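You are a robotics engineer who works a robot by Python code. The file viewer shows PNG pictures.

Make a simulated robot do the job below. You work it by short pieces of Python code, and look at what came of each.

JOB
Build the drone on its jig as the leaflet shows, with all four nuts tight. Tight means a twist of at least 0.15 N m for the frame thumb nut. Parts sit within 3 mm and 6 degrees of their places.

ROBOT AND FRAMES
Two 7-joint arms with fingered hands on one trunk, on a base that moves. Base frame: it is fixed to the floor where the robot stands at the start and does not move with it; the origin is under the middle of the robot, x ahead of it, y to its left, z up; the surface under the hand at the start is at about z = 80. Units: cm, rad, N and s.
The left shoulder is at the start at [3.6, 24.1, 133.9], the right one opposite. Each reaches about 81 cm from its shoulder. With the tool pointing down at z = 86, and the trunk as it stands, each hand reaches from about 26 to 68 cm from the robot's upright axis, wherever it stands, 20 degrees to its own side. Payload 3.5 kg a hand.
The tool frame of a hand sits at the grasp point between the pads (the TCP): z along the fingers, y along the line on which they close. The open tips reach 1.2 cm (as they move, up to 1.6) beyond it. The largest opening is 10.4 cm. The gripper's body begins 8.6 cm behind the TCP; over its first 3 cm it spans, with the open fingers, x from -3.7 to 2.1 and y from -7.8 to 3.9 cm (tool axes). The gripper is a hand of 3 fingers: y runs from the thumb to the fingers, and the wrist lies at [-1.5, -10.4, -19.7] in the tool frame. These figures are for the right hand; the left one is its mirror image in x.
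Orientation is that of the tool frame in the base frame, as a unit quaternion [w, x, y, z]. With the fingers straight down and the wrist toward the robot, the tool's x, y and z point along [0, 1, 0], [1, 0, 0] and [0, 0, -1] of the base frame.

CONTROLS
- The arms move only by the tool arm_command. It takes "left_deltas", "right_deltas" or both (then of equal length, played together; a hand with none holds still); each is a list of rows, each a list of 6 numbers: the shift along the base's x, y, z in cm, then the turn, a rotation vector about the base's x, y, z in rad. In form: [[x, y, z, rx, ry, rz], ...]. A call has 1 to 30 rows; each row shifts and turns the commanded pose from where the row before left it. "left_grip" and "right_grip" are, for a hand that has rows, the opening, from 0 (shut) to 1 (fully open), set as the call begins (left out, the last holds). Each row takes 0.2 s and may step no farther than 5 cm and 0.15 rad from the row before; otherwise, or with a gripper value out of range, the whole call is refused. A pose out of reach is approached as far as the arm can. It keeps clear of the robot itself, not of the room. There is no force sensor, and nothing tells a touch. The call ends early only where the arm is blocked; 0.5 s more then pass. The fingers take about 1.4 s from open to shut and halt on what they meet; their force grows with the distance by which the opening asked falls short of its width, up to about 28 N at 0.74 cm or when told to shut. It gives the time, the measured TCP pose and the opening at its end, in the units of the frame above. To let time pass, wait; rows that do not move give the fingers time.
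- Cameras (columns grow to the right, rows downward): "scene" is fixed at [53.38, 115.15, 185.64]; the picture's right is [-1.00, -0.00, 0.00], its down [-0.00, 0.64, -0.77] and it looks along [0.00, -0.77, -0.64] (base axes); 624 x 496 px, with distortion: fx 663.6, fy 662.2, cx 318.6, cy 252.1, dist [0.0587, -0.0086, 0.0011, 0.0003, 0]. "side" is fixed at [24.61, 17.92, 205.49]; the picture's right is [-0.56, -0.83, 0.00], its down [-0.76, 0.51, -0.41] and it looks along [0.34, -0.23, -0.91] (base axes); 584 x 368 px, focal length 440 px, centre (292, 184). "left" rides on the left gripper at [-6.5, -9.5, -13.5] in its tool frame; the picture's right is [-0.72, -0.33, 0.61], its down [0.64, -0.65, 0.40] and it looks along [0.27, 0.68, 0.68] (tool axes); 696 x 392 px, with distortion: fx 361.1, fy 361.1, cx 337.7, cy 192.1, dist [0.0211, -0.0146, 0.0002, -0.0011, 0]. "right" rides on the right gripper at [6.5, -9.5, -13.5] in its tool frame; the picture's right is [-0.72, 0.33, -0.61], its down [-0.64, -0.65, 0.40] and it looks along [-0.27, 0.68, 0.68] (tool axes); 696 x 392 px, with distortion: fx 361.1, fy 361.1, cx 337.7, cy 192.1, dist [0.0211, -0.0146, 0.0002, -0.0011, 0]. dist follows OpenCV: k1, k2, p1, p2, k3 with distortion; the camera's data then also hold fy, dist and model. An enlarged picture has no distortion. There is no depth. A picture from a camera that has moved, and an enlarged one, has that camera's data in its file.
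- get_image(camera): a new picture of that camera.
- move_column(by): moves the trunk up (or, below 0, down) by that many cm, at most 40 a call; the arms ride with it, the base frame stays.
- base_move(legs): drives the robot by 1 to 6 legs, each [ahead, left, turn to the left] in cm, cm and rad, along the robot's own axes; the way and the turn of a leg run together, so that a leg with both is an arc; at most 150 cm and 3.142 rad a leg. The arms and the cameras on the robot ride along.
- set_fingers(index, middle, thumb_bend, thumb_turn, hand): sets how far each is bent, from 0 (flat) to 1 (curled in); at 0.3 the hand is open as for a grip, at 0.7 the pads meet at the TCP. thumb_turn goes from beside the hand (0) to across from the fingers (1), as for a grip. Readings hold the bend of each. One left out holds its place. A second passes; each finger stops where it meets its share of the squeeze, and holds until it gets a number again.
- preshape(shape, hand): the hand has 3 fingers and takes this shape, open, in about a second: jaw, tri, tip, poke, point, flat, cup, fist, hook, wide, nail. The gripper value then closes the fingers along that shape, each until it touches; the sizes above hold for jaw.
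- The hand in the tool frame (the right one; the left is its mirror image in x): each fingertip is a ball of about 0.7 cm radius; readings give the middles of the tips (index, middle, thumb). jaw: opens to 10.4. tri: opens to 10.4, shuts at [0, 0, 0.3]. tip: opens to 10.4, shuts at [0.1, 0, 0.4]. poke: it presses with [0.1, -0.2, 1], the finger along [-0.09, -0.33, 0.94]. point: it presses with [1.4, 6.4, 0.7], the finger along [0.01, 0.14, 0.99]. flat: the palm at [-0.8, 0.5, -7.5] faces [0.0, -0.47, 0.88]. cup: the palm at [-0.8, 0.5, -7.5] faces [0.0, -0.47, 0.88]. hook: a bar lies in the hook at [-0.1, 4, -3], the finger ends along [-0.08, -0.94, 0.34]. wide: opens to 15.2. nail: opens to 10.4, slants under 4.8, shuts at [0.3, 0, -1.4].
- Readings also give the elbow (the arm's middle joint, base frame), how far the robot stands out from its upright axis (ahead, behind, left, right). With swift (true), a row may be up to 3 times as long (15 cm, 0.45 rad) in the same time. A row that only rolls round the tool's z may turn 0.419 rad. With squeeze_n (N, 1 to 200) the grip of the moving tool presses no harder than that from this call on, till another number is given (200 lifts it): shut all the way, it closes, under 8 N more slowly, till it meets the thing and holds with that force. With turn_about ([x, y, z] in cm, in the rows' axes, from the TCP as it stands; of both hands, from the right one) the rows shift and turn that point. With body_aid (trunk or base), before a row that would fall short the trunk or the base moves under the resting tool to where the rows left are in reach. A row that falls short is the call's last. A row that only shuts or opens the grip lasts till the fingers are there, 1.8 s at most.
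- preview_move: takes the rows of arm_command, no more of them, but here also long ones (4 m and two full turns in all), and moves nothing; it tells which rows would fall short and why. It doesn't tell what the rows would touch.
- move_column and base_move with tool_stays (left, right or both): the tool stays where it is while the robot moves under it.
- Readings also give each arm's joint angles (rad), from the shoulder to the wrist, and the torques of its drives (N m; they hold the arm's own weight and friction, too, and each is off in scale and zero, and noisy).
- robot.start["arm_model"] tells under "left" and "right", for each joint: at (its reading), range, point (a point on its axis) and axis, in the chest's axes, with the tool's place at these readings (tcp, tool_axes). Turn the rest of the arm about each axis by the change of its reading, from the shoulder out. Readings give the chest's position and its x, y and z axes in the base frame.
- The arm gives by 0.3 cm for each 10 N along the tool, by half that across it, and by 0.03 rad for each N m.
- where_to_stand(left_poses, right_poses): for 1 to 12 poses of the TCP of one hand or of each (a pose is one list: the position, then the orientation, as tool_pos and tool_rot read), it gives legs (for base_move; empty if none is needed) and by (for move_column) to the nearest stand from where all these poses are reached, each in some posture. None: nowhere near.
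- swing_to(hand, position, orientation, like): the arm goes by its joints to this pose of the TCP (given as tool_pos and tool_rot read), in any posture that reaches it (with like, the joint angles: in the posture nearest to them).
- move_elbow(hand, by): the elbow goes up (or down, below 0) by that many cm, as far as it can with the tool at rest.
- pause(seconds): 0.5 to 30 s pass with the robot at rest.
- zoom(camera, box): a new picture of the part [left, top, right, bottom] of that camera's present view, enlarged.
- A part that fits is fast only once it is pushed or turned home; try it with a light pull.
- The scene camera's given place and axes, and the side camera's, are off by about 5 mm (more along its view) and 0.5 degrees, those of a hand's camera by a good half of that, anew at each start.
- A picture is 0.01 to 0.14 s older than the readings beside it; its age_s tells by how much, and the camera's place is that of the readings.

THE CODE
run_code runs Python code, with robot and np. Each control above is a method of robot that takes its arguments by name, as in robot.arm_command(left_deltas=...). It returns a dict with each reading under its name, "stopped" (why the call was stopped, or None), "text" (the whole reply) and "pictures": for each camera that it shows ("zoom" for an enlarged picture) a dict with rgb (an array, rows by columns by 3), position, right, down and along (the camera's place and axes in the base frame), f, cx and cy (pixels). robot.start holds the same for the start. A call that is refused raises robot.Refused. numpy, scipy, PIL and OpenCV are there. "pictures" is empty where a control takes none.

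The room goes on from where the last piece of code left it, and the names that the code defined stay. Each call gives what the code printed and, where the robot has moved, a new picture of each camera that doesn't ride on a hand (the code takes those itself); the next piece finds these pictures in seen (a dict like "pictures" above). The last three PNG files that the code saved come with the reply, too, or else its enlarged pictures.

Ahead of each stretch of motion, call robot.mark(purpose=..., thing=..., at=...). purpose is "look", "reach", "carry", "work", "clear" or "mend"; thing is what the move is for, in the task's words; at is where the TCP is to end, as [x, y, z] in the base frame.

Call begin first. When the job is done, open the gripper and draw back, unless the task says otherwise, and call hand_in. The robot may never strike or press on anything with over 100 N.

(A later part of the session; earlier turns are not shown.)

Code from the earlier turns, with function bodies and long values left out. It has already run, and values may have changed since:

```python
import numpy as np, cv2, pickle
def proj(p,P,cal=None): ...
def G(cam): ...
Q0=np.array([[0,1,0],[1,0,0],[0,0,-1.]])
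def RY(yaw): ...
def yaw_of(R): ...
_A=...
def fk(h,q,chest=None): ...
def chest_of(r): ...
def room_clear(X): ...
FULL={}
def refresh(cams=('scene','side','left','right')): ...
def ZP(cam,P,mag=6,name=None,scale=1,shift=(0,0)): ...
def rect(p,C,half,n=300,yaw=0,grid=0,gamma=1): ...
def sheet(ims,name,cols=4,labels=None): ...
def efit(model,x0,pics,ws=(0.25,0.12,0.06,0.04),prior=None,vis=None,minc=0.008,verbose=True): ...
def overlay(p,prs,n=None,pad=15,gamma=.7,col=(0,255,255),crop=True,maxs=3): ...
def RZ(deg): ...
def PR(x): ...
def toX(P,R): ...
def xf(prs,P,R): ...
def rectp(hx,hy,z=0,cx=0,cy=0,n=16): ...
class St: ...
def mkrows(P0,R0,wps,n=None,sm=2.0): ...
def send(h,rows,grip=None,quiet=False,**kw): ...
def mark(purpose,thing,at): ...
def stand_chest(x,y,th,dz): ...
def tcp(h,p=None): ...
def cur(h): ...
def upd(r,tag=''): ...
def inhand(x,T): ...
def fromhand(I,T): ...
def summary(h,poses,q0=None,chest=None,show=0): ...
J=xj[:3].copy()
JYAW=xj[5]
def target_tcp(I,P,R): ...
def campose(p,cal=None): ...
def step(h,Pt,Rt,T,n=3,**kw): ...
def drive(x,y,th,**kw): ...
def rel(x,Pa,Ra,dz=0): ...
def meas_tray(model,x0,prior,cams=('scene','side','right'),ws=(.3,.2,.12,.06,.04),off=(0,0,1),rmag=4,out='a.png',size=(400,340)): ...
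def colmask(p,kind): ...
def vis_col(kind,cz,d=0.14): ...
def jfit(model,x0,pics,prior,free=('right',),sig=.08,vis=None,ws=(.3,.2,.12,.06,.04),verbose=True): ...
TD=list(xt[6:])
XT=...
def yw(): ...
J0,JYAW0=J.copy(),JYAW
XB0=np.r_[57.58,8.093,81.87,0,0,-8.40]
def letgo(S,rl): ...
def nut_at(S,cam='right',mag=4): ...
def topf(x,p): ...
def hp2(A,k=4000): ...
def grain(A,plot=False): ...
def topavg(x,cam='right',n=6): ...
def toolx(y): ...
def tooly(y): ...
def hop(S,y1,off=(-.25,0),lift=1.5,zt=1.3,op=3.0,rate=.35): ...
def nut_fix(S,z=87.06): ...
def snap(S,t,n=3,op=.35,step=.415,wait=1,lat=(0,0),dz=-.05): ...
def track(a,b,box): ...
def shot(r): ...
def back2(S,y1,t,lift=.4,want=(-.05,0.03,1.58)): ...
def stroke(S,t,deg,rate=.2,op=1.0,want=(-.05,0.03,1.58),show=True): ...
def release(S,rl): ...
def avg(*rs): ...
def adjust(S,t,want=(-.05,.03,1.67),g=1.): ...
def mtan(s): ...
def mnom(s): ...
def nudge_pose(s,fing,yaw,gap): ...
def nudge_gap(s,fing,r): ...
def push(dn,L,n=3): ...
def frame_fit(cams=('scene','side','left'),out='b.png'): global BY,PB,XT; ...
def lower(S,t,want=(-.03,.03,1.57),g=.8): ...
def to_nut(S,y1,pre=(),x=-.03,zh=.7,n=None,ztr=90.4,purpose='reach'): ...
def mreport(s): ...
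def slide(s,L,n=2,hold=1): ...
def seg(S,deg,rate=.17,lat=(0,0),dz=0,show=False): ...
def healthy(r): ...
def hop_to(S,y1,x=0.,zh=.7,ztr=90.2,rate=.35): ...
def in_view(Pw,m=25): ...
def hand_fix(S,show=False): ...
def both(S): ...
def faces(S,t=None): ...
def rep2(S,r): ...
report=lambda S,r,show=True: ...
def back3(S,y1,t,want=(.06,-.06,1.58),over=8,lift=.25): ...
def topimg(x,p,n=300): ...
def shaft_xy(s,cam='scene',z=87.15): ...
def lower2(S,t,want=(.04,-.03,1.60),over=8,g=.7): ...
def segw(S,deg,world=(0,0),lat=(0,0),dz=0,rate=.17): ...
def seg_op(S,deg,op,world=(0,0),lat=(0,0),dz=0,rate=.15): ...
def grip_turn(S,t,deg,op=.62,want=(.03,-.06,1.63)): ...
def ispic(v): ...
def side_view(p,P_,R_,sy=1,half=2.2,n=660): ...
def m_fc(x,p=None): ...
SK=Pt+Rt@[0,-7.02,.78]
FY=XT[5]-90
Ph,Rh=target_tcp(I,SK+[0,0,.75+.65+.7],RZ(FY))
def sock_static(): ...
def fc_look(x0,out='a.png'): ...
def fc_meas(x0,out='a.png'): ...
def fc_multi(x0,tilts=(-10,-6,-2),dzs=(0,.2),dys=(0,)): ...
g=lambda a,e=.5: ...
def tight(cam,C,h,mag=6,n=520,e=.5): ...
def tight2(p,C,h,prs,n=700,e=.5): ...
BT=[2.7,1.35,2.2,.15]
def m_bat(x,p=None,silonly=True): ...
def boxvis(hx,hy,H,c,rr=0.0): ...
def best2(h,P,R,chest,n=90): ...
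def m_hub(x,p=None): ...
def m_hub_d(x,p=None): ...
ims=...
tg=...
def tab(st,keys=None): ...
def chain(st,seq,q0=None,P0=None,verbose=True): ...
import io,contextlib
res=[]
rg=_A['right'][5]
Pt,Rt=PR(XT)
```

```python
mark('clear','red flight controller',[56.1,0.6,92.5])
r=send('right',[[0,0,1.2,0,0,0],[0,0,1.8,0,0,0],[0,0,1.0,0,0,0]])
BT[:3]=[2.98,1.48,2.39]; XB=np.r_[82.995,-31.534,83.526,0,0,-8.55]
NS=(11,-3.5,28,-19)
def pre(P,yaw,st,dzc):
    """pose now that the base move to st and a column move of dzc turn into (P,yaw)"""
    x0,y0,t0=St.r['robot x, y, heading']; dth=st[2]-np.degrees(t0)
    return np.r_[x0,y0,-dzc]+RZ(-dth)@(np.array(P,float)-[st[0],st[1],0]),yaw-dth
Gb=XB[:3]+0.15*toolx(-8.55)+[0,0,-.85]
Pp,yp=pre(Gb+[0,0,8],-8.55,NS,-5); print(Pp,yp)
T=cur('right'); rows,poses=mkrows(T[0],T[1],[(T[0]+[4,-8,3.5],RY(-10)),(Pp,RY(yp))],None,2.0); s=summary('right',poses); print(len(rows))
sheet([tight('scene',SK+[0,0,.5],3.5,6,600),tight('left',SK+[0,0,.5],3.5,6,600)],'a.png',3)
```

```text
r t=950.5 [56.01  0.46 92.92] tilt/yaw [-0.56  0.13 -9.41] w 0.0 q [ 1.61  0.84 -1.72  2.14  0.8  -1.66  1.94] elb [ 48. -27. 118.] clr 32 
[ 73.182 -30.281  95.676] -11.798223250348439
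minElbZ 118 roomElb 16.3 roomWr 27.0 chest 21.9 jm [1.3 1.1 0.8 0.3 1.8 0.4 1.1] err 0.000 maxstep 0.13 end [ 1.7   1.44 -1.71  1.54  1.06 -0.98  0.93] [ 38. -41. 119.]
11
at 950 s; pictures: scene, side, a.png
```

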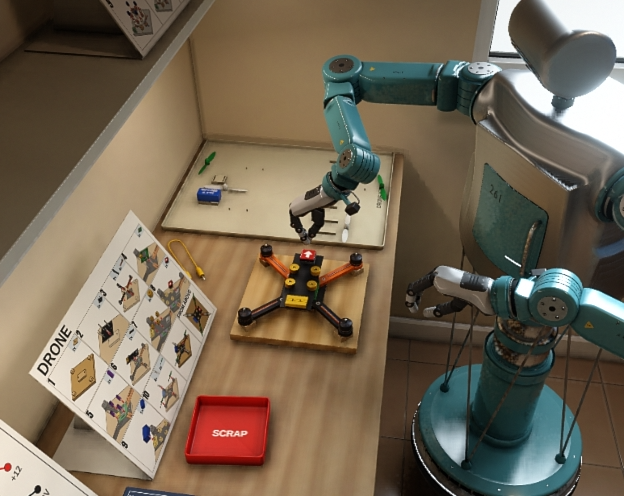

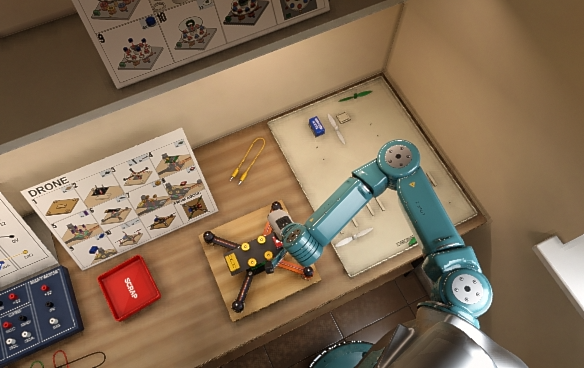

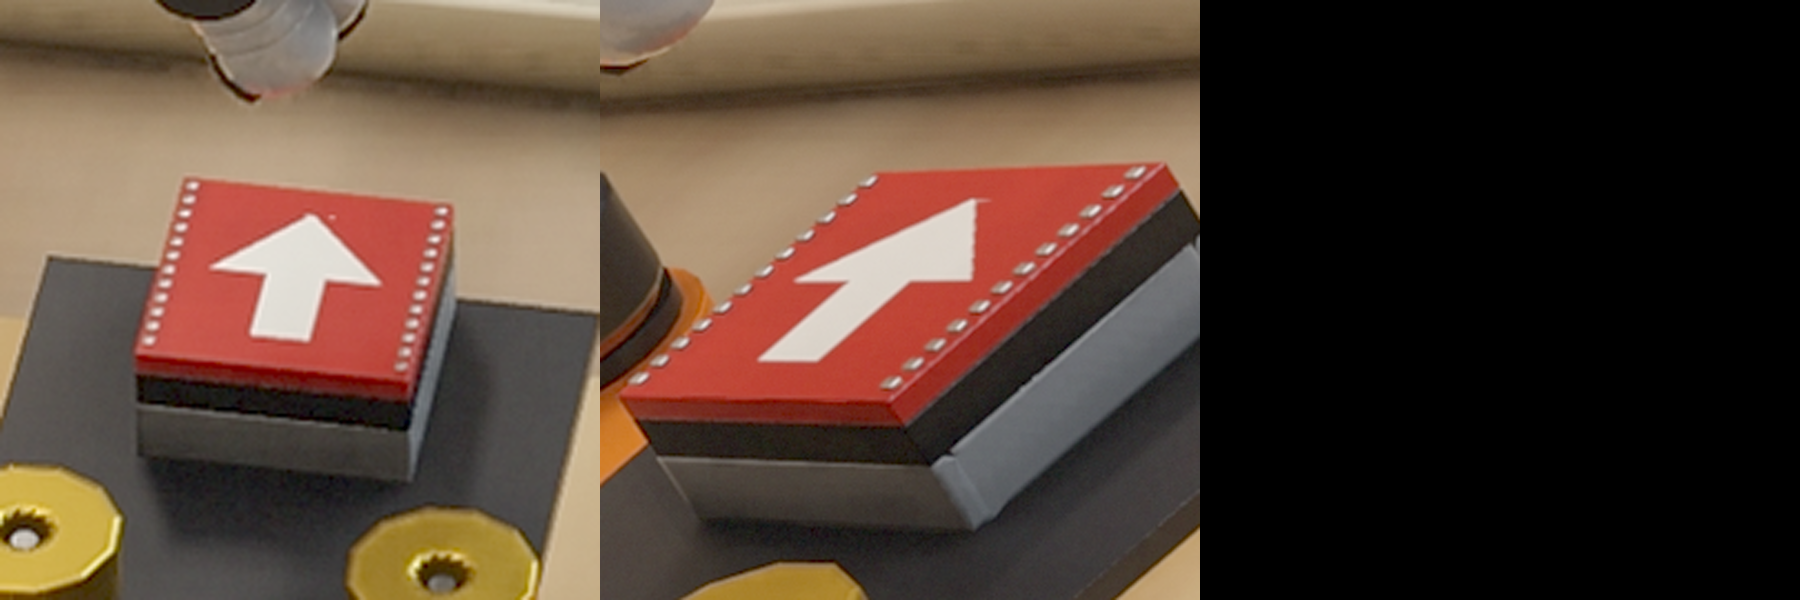

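```python
Gb=XB[:3]+0.15*toolx(-8.55)+[0,0,-1.05]
mark('reach','blue battery',[float(v) for v in Gb])
r=send('right',rows,0.80,squeeze_n=20)
drive(*NS[:3])
r=upd(robot.move_column(by=-5)); print(r['stopped'],r['right_tool_pos'],r['left_tool_pos'],r['chest position'],r['right_elbow'],r['right_joint angles'],r['right_fingertips'])
res,T=meas_tray(m_bat,XB,[.3,.3,.3,1,1,3],off=(0,0,-1),rmag=2.5,size=(560,480))
```

```text
r t=953.2 [ 73.06 -30.2   95.7 ] tilt/yaw [  0.31  -0.19 -11.61] w 8.44 q [ 1.6   1.45 -1.6   1.56  1.05 -0.99  0.93] elb [ 37. -42. 119.] clr 16 
base [10.98, -3.43, 0.484] None
None [82.64, -31.5, 90.97] [42.17, 32.26, 101.43] [16.38, -0.46, 115.4] [47.88, -44.89, 113.05] [1.03, 1.484, -0.946, 1.62, 1.011, -1.037, 0.915] [[0.62, 4.73, 0.42], [-1.07, 4.77, 0.42], [0.0, -5.04, 0.25]]
fit [ 83.017 -31.549  83.506   0.149   0.339  -8.718] sd [0.009 0.015 0.012 0.494 0.316 0.24 ] ['scene 92/96', 'side 87/96']
fit [ 82.955 -31.426  83.508  -0.059   0.487  -8.492] sd [0.021 0.029 0.057 0.458 0.813 0.235] ['right 94/96']
tcp [ 82.583 -31.42   90.819] [ 0.18 -0.32 -8.35]
scene in tool [-0.1   0.41  8.31]
right in tool [0.01 0.33 8.31]
at 956 s; pictures: scene, side, a.png
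```

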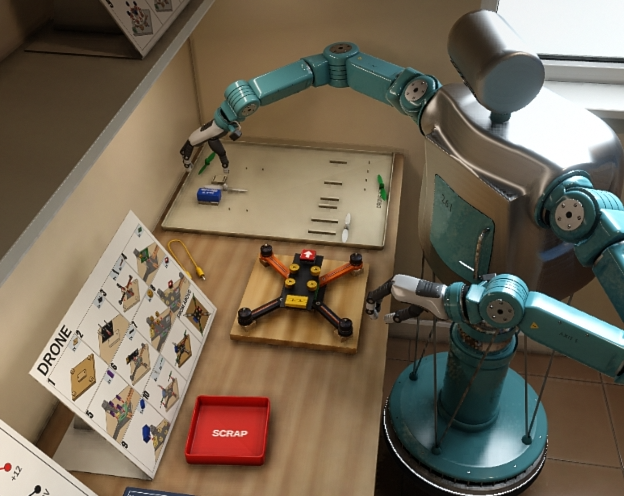

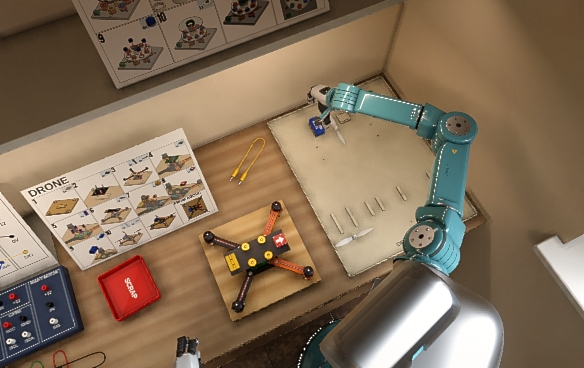

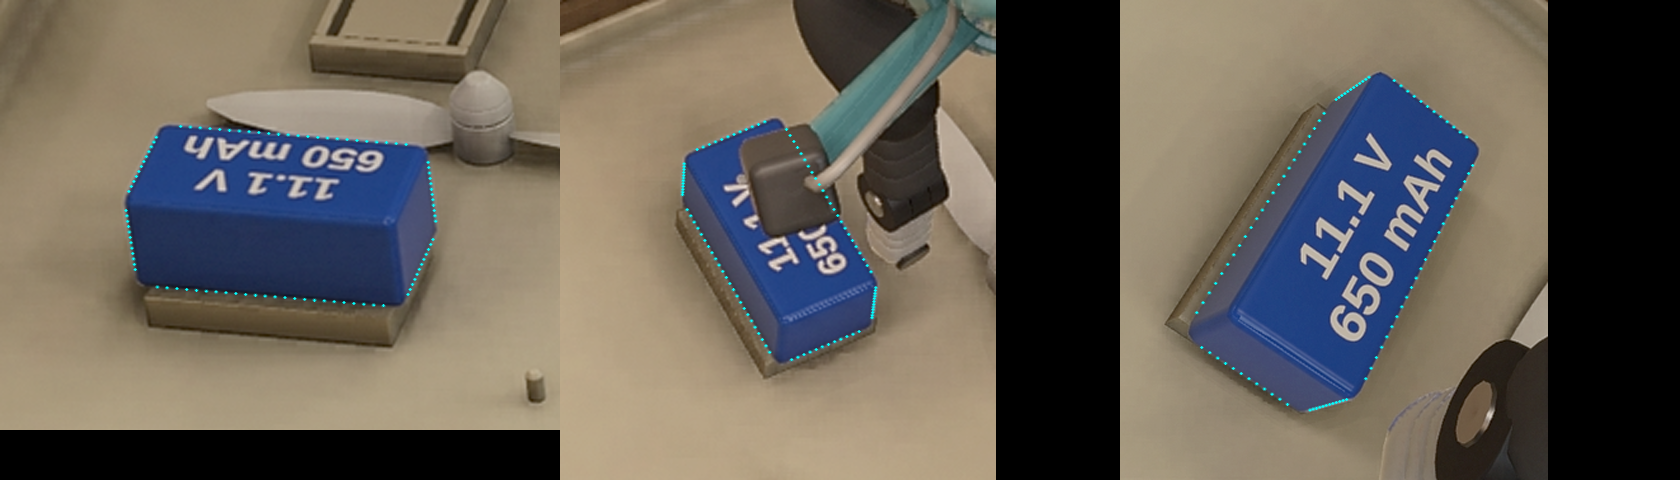

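```python
xb=res['right']; Pg=np.r_[xb[:2],82.48]+0.15*toolx(-8.55)+0.05*tooly(-8.55)
r=step('right',Pg,RY(-8.55),T,6)
res,T=meas_tray(m_bat,xb,[.2,.2,.2,1,1,3],cams=('scene','right'),off=(0,0,-1),rmag=1.6,size=(700,600)); print(r['right_fingertips'])
```

```text
r t=958.2 [ 83.05 -31.24  82.75] tilt/yaw [ 0.22 -0.26 -8.51] w 8.44 q [ 0.86  1.39 -0.94  1.52  0.89 -0.88  1.  ] elb [ 49. -44. 110.] clr 16 
fit [ 82.997 -31.552  83.502   0.184  -0.204  -7.998] sd [0.057 0.241 0.173 0.787 0.587 0.759] ['scene 85/96']
fit [ 82.923 -31.495  83.481  -0.515  -0.444  -8.244] sd [0.018 0.043 0.06  0.75  1.021 0.384] ['right 70/96']
tcp [ 83.072 -31.192  82.612] [ 0.31 -0.33 -8.44]
scene in tool [-0.37 -0.02  0.11]
right in tool [-0.32 -0.1   0.13]
[[0.62, 4.73, 0.42], [-1.07, 4.77, 0.42], [0.0, -5.04, 0.25]]
at 958 s; pictures: scene, side
```

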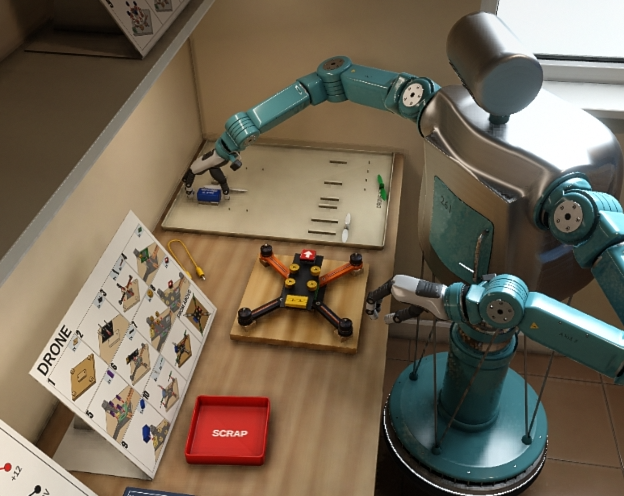

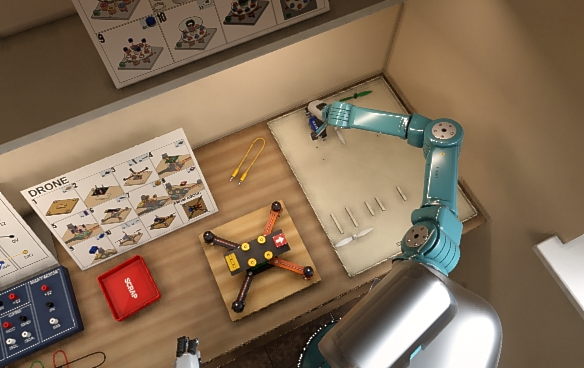

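```python
d=-0.1*toolx(-8.5)
r=send('right',[[float(d[0]),float(d[1]),-0.05,0,0,0]]+[[0]*6]*4,0.0,squeeze_n=20)
print(r['right_fingertips'],r['right_width'])
res,T=meas_tray(m_bat,res['right'],[.2,.2,.2,2,2,3],cams=('scene','right'),off=(0,0,-1),rmag=1.6,size=(700,600))
sheet([tight('scene',Gb,5,6,700,.7),tight('right',Gb,4.5,1.6,700,.7)],'b.png',2)
```

```text
r t=959.7 [ 83.2  -31.25  82.38] tilt/yaw [ 0.22 -0.26 -8.51] w 6.07 q [ 0.86  1.39 -0.95  1.52  0.89 -0.87  1.  ] elb [ 48. -44. 110.] clr 16 
[[0.58, 3.65, 0.48], [-1.14, 3.48, 0.3], [0.0, -3.93, 0.29]] 6.07
fit [ 82.858 -31.373  83.611   0.624  -0.806  -8.391] sd [0.079 0.341 0.247 0.944 0.783 1.04 ] ['scene 72/96']
fit [ 82.889 -31.386  83.383   0.136  -0.479  -9.328] sd [0.02  0.037 0.044 0.724 0.853 0.346] ['right 70/96']
tcp [ 82.978 -31.229  82.393] [ 0.29 -0.31 -8.44]
scene in tool [-0.16 -0.1  -0.22]
right in tool [-0.17 -0.06  0.01]
at 960 s; pictures: scene, side, b.png
```

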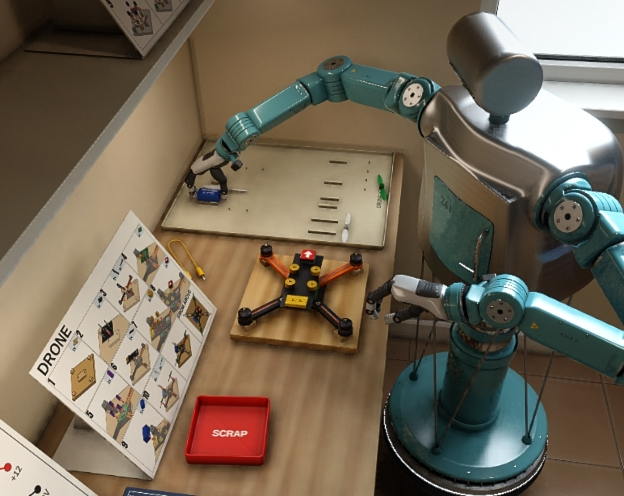

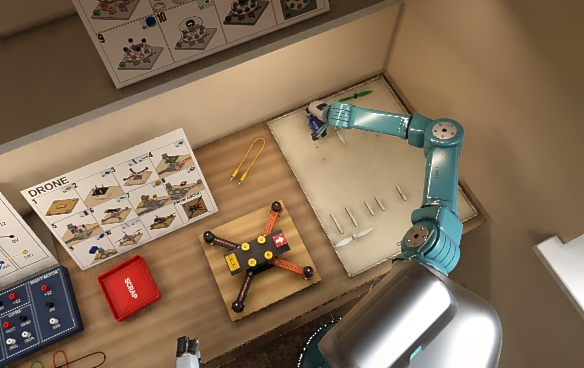

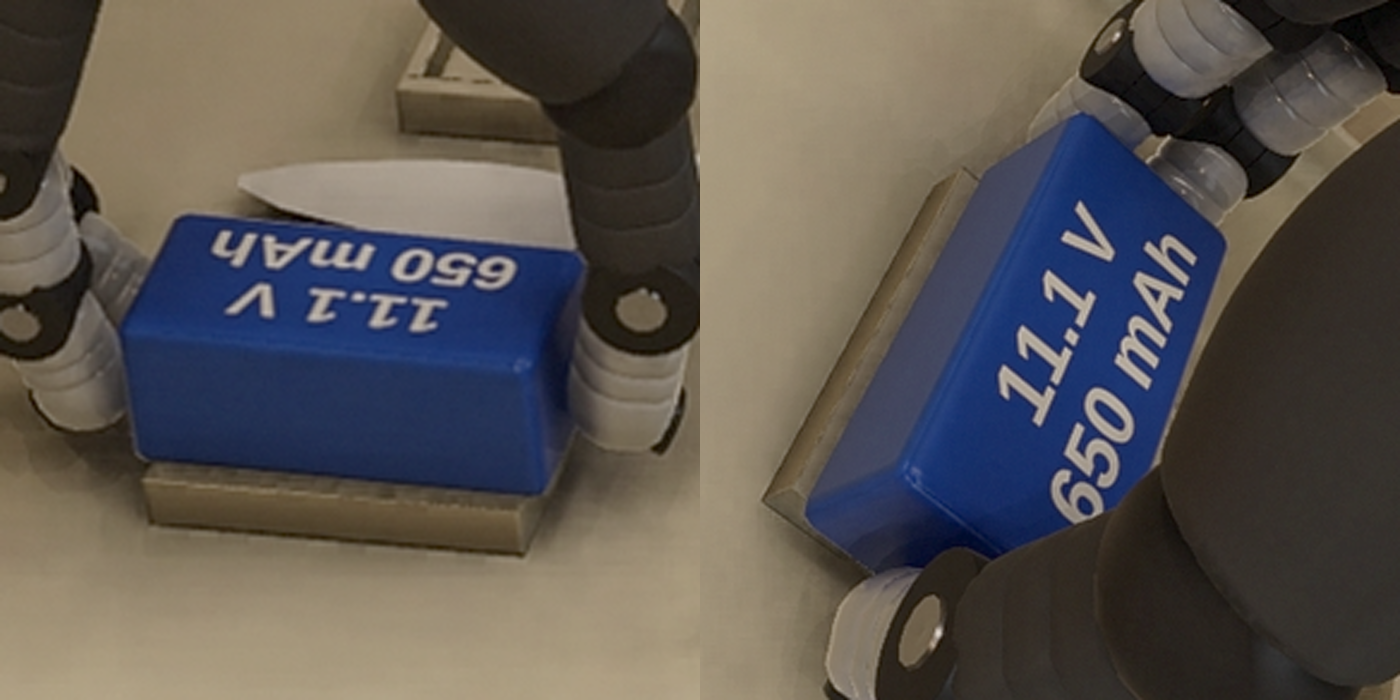

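```python
mark('carry','blue battery',[58.35,14.85,89.2])
r=send('right',[[0,0,d,0,0,0] for d in(.4,.7,1.0,1.2,.7)])
print(r['right_fingertips'],r['right_width'])
VB=vis_col('blue',-1.2,.16)
refresh(('scene','side','right')); T=tcp('right',FULL['right']); IB=(np.array([-.17,-.06,-1.0]),RY(0).T@RZ(0))
x0=fromhand(IB,T); pics=[ZP(c,x0[:3]-[0,0,1],1.6 if c=='right' else 6) for c in('scene','right')]
x,xs=jfit(m_bat,x0,pics,[.3,.3,.3,4,4,3],vis=VB); IB=inhand(xs[-1],T); print(IB[0].round(2),toX(np.zeros(3),RY(0)@IB[1])[3:].round(2))
sheet([overlay(p,m_bat(xx,p),(800,700),pad=120) for p,xx in zip(pics,xs)],'a.png',2)
```

```text
r t=961.1 [ 82.89 -31.44  86.39] tilt/yaw [ 0.19  0.31 -8.51] w 5.2 q [ 0.91  1.44 -0.9   1.57  0.96 -0.96  0.94] elb [ 48. -44. 111.] clr 15 
[[0.65, 3.3, 0.42], [-1.16, 3.34, 0.4], [0.0, -3.61, 0.28]] 5.2
fit [ 82.892 -31.789  87.432   1.967  -0.832  -8.865  -0.112   0.059  -0.049] sd [0.043 0.192 0.133 0.565 0.413 0.284 0.061 0.197 0.138] ['scene 77/96', 'right 64/96']
[-0.23 -0.07 -0.97] [ 1.86 -0.84 -0.46]
at 961 s; pictures: scene, side, a.png
```

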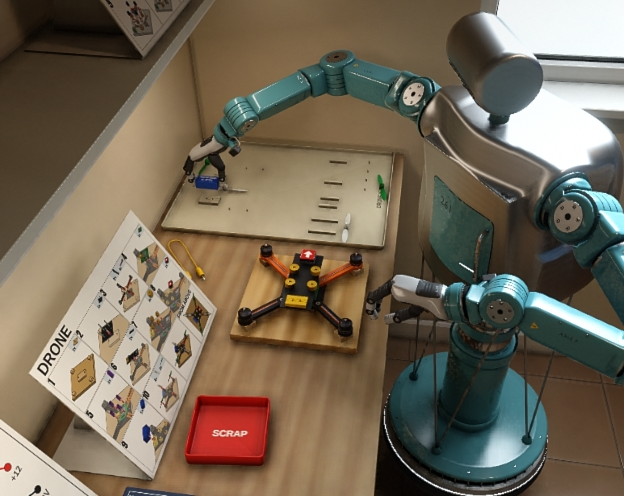

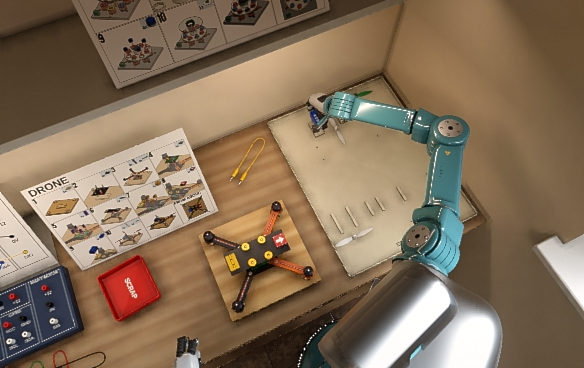

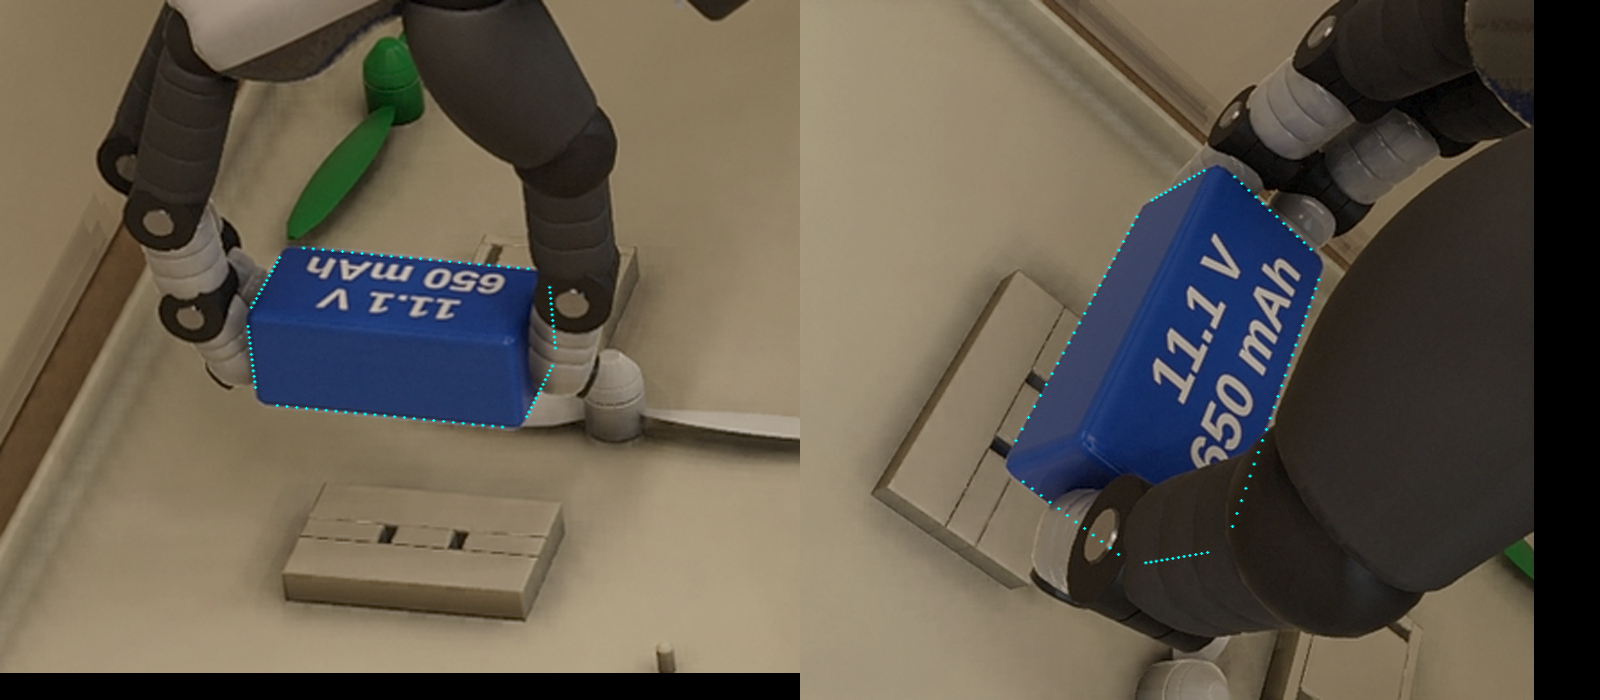

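```python
refresh(('scene','side','left'))
Pt,Rt=PR(XT)
def m_ys(x,p=None):
    P,R=PR(x[:6]); c=R.T@(campose(p)[1]-P) if p is not None else np.array([0,0,10.]); hx,hy=(2.2,1.3) if len(x)==6 else x[6:8]
    o=rectp(hx,hy,0,0,0,14)
    for n,t,h,L in(((1,0),(0,1),hx,hy),((-1,0),(0,1),hx,hy),((0,1),(1,0),hy,hx),((0,-1),(1,0),hy,hx)):
        n=np.array(n,float); t=np.array(t,float)
        if c[:2]@n>3: o.append(('seg',np.r_[n*h-t*L*.95,-.8],np.r_[n*h+t*L*.95,-.8],12))
    return xf(o,P,R)
YS=Pt+Rt@[0,7.2,.8]; pics=[ZP(c,YS,6) for c in('scene','side')]
xy=efit(m_ys,np.r_[YS,0,0,XT[5],2.2,1.3],pics,ws=(.2,.12,.06,.04),prior=[.2,.2,.2,0,0,2,.1,.1]); print(YS)
ims=[overlay(p,m_ys(xy,p),(450,400),pad=30) for p in pics]
pl=ZP('left',YS,5); ims.append(overlay(pl,m_ys(xy,pl),(450,400),pad=30))
ims.append(rect(ZP('scene',XB[:3]-[0,0,2.4],6),np.r_[XB[:2],81.12],3,450,XB[5],1,.8))
ims+=[rect(p,xy[:3],2.5,450,xy[5],1,.8) for p in pics+[pl]]
sheet(ims,'a.png',4)
XY=xy[:6]; BG=XY[:3]+[0,0,BT[2]]
Ph,Rh=target_tcp(IB,BG+[0,0,2.0],RZ(XY[5])); T=cur('right'); print(Ph,toX(Ph,Rh@Q0.T)[3:])
rows,poses=mkrows(T[0],T[1],[(T[0]+[-2,4,7],T[1]),(Ph+[3,-5,4],Rh),(Ph,Rh)],None,2.0); s=summary('right',poses); print(len(rows))
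print(robot.preview_move(right_deltas=rows)['text'][:300])
```

```text
Traceback (most recent call last):
  File "code472", line 11, in <module>
    xy=efit(m_ys,np.r_[YS,0,0,XT[5],2.2,1.3],pics,ws=(.2,.12,.06,.04),prior=[.2,.2,.2,0,0,2,.1,.1]); print(YS)
ValueError: operands could not be broadcast together with shapes (80,2) (68,2)
at 961 s; pictures: 6097_zoom.png, 6098_zoom.png
```

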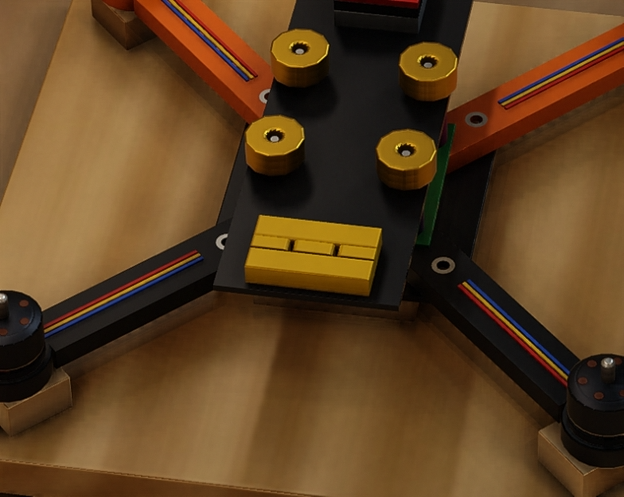

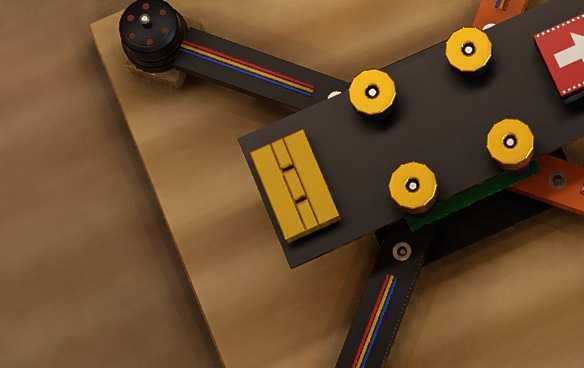

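```python
def m_ys(x,p=None):
    P,R=PR(x[:6]); c=Rt_.T@(campose(p)[1]-YS) if p is not None else np.array([0,0,10.]); hx,hy=(2.2,1.3) if len(x)==6 else x[6:8]
    o=rectp(hx,hy,0,0,0,14)
    for n,t,h,L in(((1,0),(0,1),hx,hy),((-1,0),(0,1),hx,hy),((0,1),(1,0),hy,hx),((0,-1),(1,0),hy,hx)):
        n=np.array(n,float); t=np.array(t,float)
        if c[:2]@n>.15*c[2]: o.append(('seg',np.r_[n*h-t*L*.95,-.8],np.r_[n*h+t*L*.95,-.8],12))
    return xf(o,P,R)
Rt_=PR(XT)[1]
xy=efit(m_ys,np.r_[YS,0,0,XT[5],2.2,1.3],pics,ws=(.2,.12,.06,.04),prior=[.2,.2,.2,0,0,2,.1,.1]); print(YS)
ims=[overlay(p,m_ys(xy,p),(450,400),pad=30) for p in pics]
pl=ZP('left',YS,5); ims.append(overlay(pl,m_ys(xy,pl),(450,400),pad=30))
ims.append(rect(ZP('scene',XB[:3]-[0,0,2.4],6),np.r_[XB[:2],81.12],3,450,XB[5],1,.8))
ims+=[rect(p,xy[:3],2.5,450,xy[5],1,.8) for p in pics+[pl]]
sheet(ims,'a.png',4)
XY=xy[:6]; BG=XY[:3]+[0,0,BT[2]]
Ph,Rh=target_tcp(IB,BG+[0,0,2.0],RZ(XY[5])); T=cur('right'); print(Ph,toX(Ph,Rh@Q0.T)[3:])
rows,poses=mkrows(T[0],T[1],[(T[0]+[-2,4,7],T[1]),(Ph+[3,-5,4],Rh),(Ph,Rh)],None,2.0); s=summary('right',poses); print(len(rows))
print(robot.preview_move(right_deltas=rows)['text'][:300])
```

```text
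fit [58.269 14.629 87.832  0.     0.    -9.311  2.199  1.299] sd [0.005 0.007 0.012 0.    0.    0.203 0.004 0.006] ['scene 78/80', 'side 68/68']
[58.328 14.715 87.832]
[58.355 14.814 91.244] [-1.71   1.114 -8.851]
minElbZ 106 roomElb 14.5 roomWr 21.1 chest 20.1 jm [1.3 0.6 1.  0.4 1.9 0.  1. ] err 0.000 maxstep 0.27 end [ 1.61  0.24 -1.54  1.78  0.91 -1.96  2.05] [ 58. -11. 111.]
16
every row is in reach
right fingertips at the last pose, as now bent (base frame): [[61.8, 15.0, 90.8], [61.6, 13.3, 90.9], [54.9, 15.5, 91.0]]
at 961 s; pictures: scene, side, a.png
```

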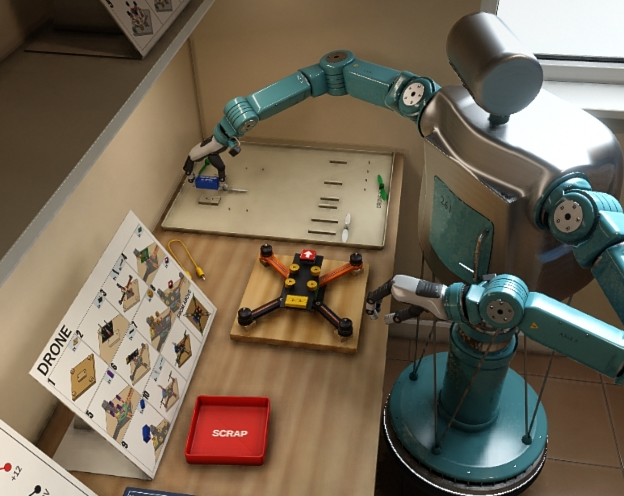

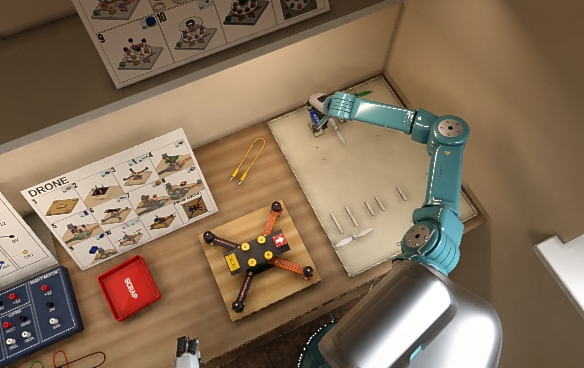

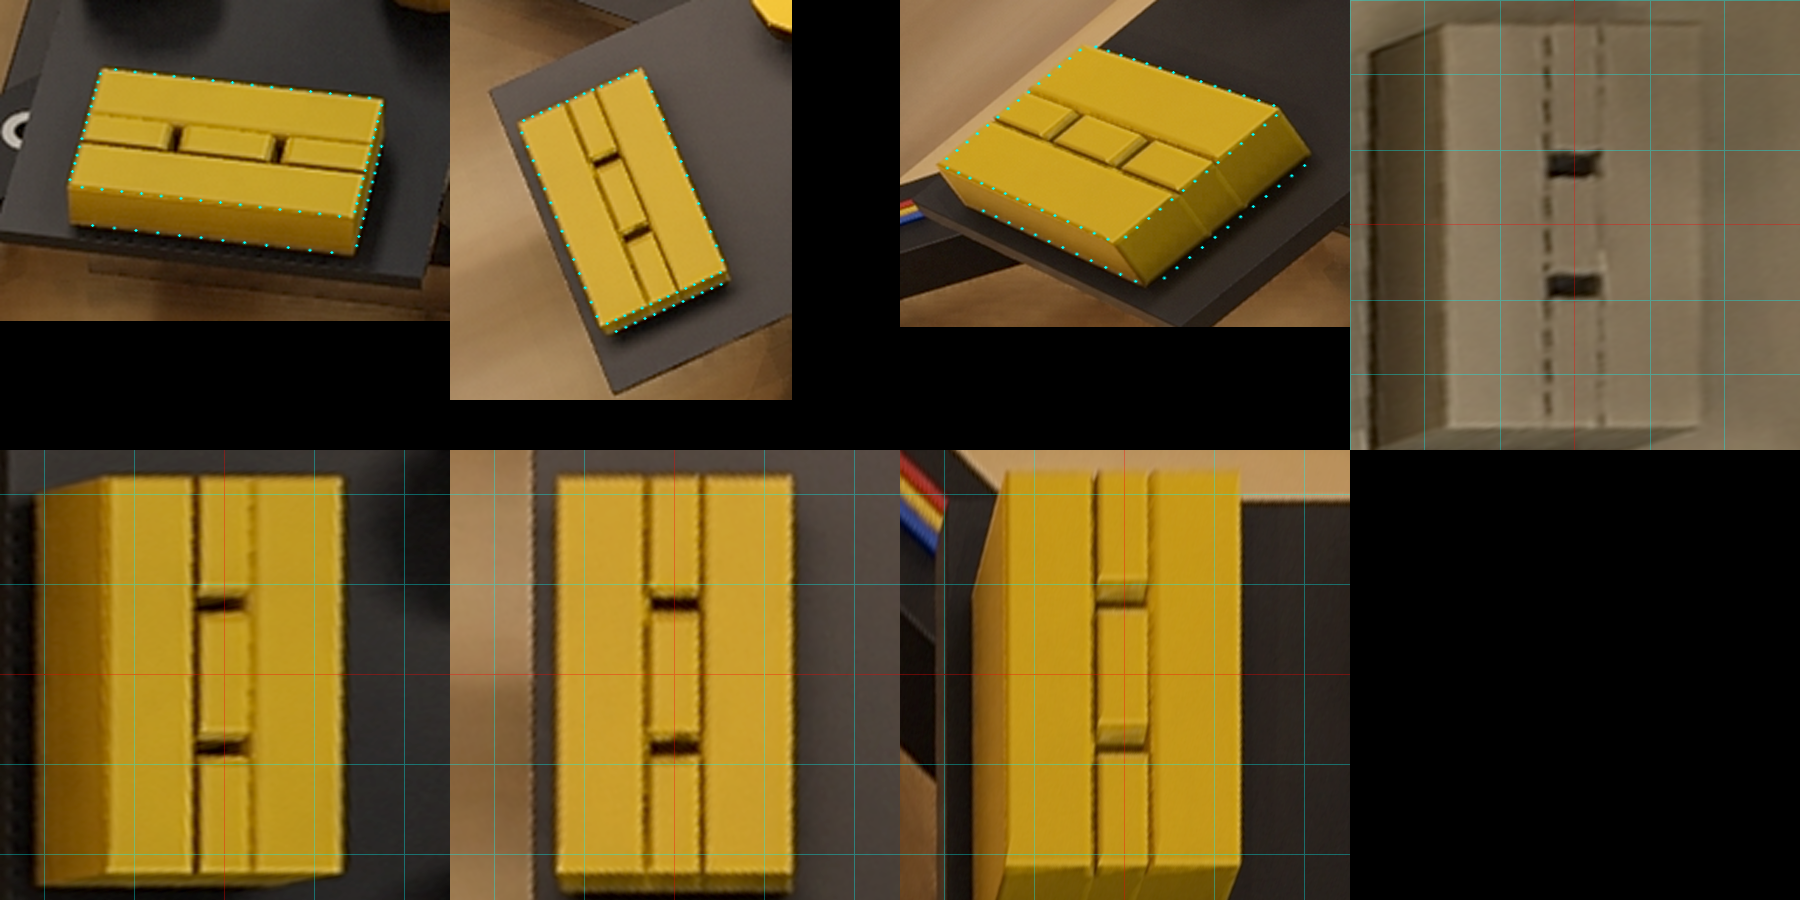

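```python
r=send('right',rows)
YS=XY[:3].copy()
def bat_meas(x0,out='a.png',cams=('scene','left','right'),reg=True):
    refresh(cams); C=np.array(x0[:3])-[0,0,1.2]; pics=[]
    for c in cams:
        pics.append(ZP(c,C-[0,0,.8],{'right':1.5,'left':4}.get(c,6)))
    x,xs=jfit(m_bat,x0,pics,[.3,.3,.3,3,3,3],free=('right','left'),sig=.15,vis=VB,ws=(.3,.2,.12,.06,.04))
    if out: sheet([overlay(p,m_bat(xx,p)+m_ys(XY,p),(620,620),pad=60) for p,xx in zip(pics,xs)],out,3)
    rel(x,BG,RZ(XY[5])); return x,xs,pics
T=cur('right'); x,xs,pics=bat_meas(fromhand(IB,T))
```

```text
r t=964.8 [58.39 14.98 91.28] tilt/yaw [-1.78  1.2  -9.01] w 5.19 q [ 1.76  0.23 -1.69  1.78  1.05 -1.84  2.14] elb [ 58. -10. 115.] clr 29 
fit [58.271 14.888 92.347 -1.036  0.914 -9.928  0.034 -0.082  0.022 -0.141 -0.008  0.007] sd [0.016 0.145 0.136 0.686 0.506 0.292 0.028 0.142 0.136 0.147 0.146 0.143] ['scene 74/96', 'left 33/96', 'right 64/96']
off [0.002 0.259] height 2.12 tilt x,y, yaw [-1.04  0.91 -0.62]
at 965 s; pictures: scene, side, a.png
```

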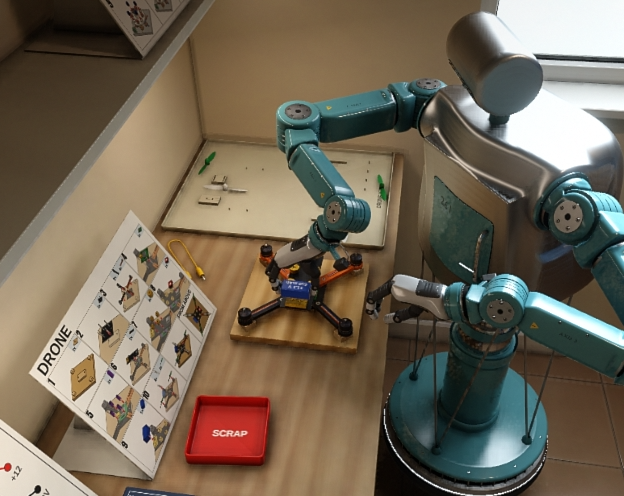

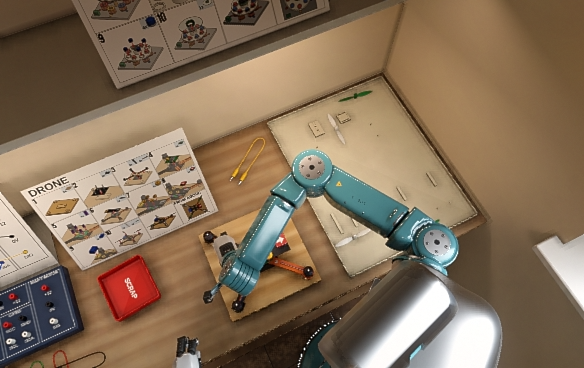

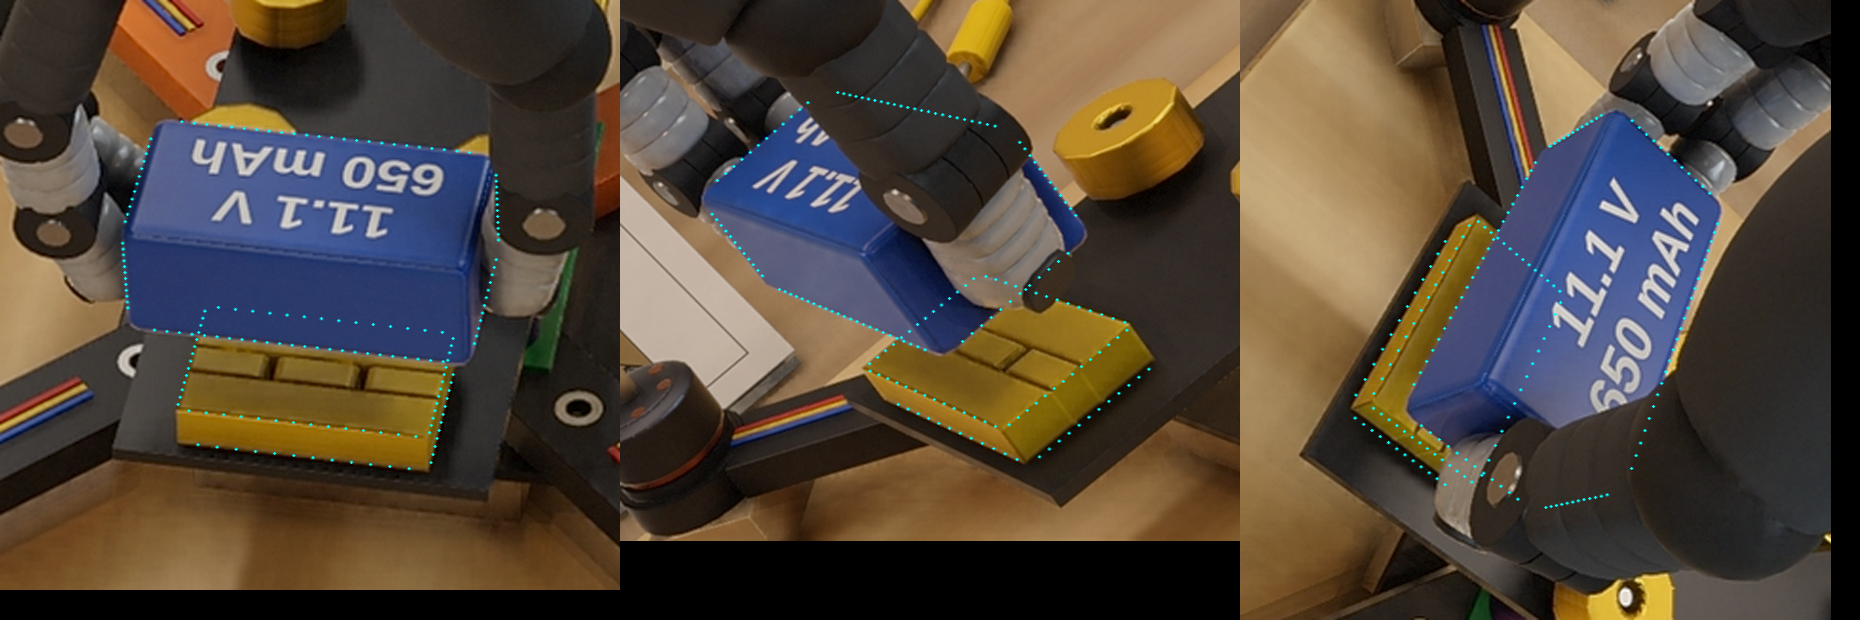

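```python
XBAT0=XB.copy(); XB=XB0.copy(); XB[:2]=J[:2]-(J0[:2]-XB0[:2]); XB[5]=JYAW-(JYAW0-XB0[5]); print(TD)
def notblue(X,p,x=None):
    u=proj(p,X).astype(int); m=cv2.dilate(colmask(p,'blue').astype(np.uint8),np.ones((15,15),np.uint8)); H,W=m.shape
    return m[np.clip(u[:,1],0,H-1),np.clip(u[:,0],0,W-1)]==0
def m_rear(x,p=None):
    P,R=PR(x); hw,y1=TD[0],TD[2]; ys=toX(P+R@[0,7.2,.796],R)
    o=[('seg',(-hw*.97,y1,0),(hw*.97,y1,0),24),('seg',(hw,4,-.02),(hw,y1-.1,-.02),16),('seg',(-hw,4,-.02),(-hw,y1-.1,-.02),16)]
    return xf(o,P,R)+m_ys(ys,p)
p=ZP('scene',YS,6); x0=np.r_[XY[:3]-RZ(-9.5)@[0,7.2,.796],0,0,-9.5]
xt=efit(m_rear,x0,[p],ws=(.12,.06,.04),prior=[.1,.1,0,0,0,.5],vis=notblue); print(x0,XT,xt[:3]+RZ(xt[5])@[0,7.2,.796])
pw=ZP('right',YS+[0,0,1],1.0) if 0 else FULL['right']
sheet([overlay(p,m_rear(xt,p),(700,600),pad=60),cv2.resize(g(G('right')['rgb'],.7),None,fx=1.5,fy=1.5)],'a.png',2)
```

```text
[np.float64(3.2988853228320303), np.float64(-8.77356964743292), 8.76, np.float64(2.208424520644567), np.float64(5.889759281528689), np.float64(8.511284177324438), np.float64(0.7953827962695141), np.float64(1.616187563401773), np.float64(-8.65627898010088), np.float64(-5.383932182255857), np.float64(0.7787208956065634)]
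fit [57.074  7.545 87.036  0.     0.    -9.563] sd [0.036 0.01  0.    0.    0.    0.274] ['scene 80/136']
[57.081  7.527 87.036  0.     0.    -9.5  ] [57.105  7.619 87.036 -0.019  0.079 -9.772] [58.27  14.645 87.832]
at 965 s; pictures: none, as the robot has not moved
```

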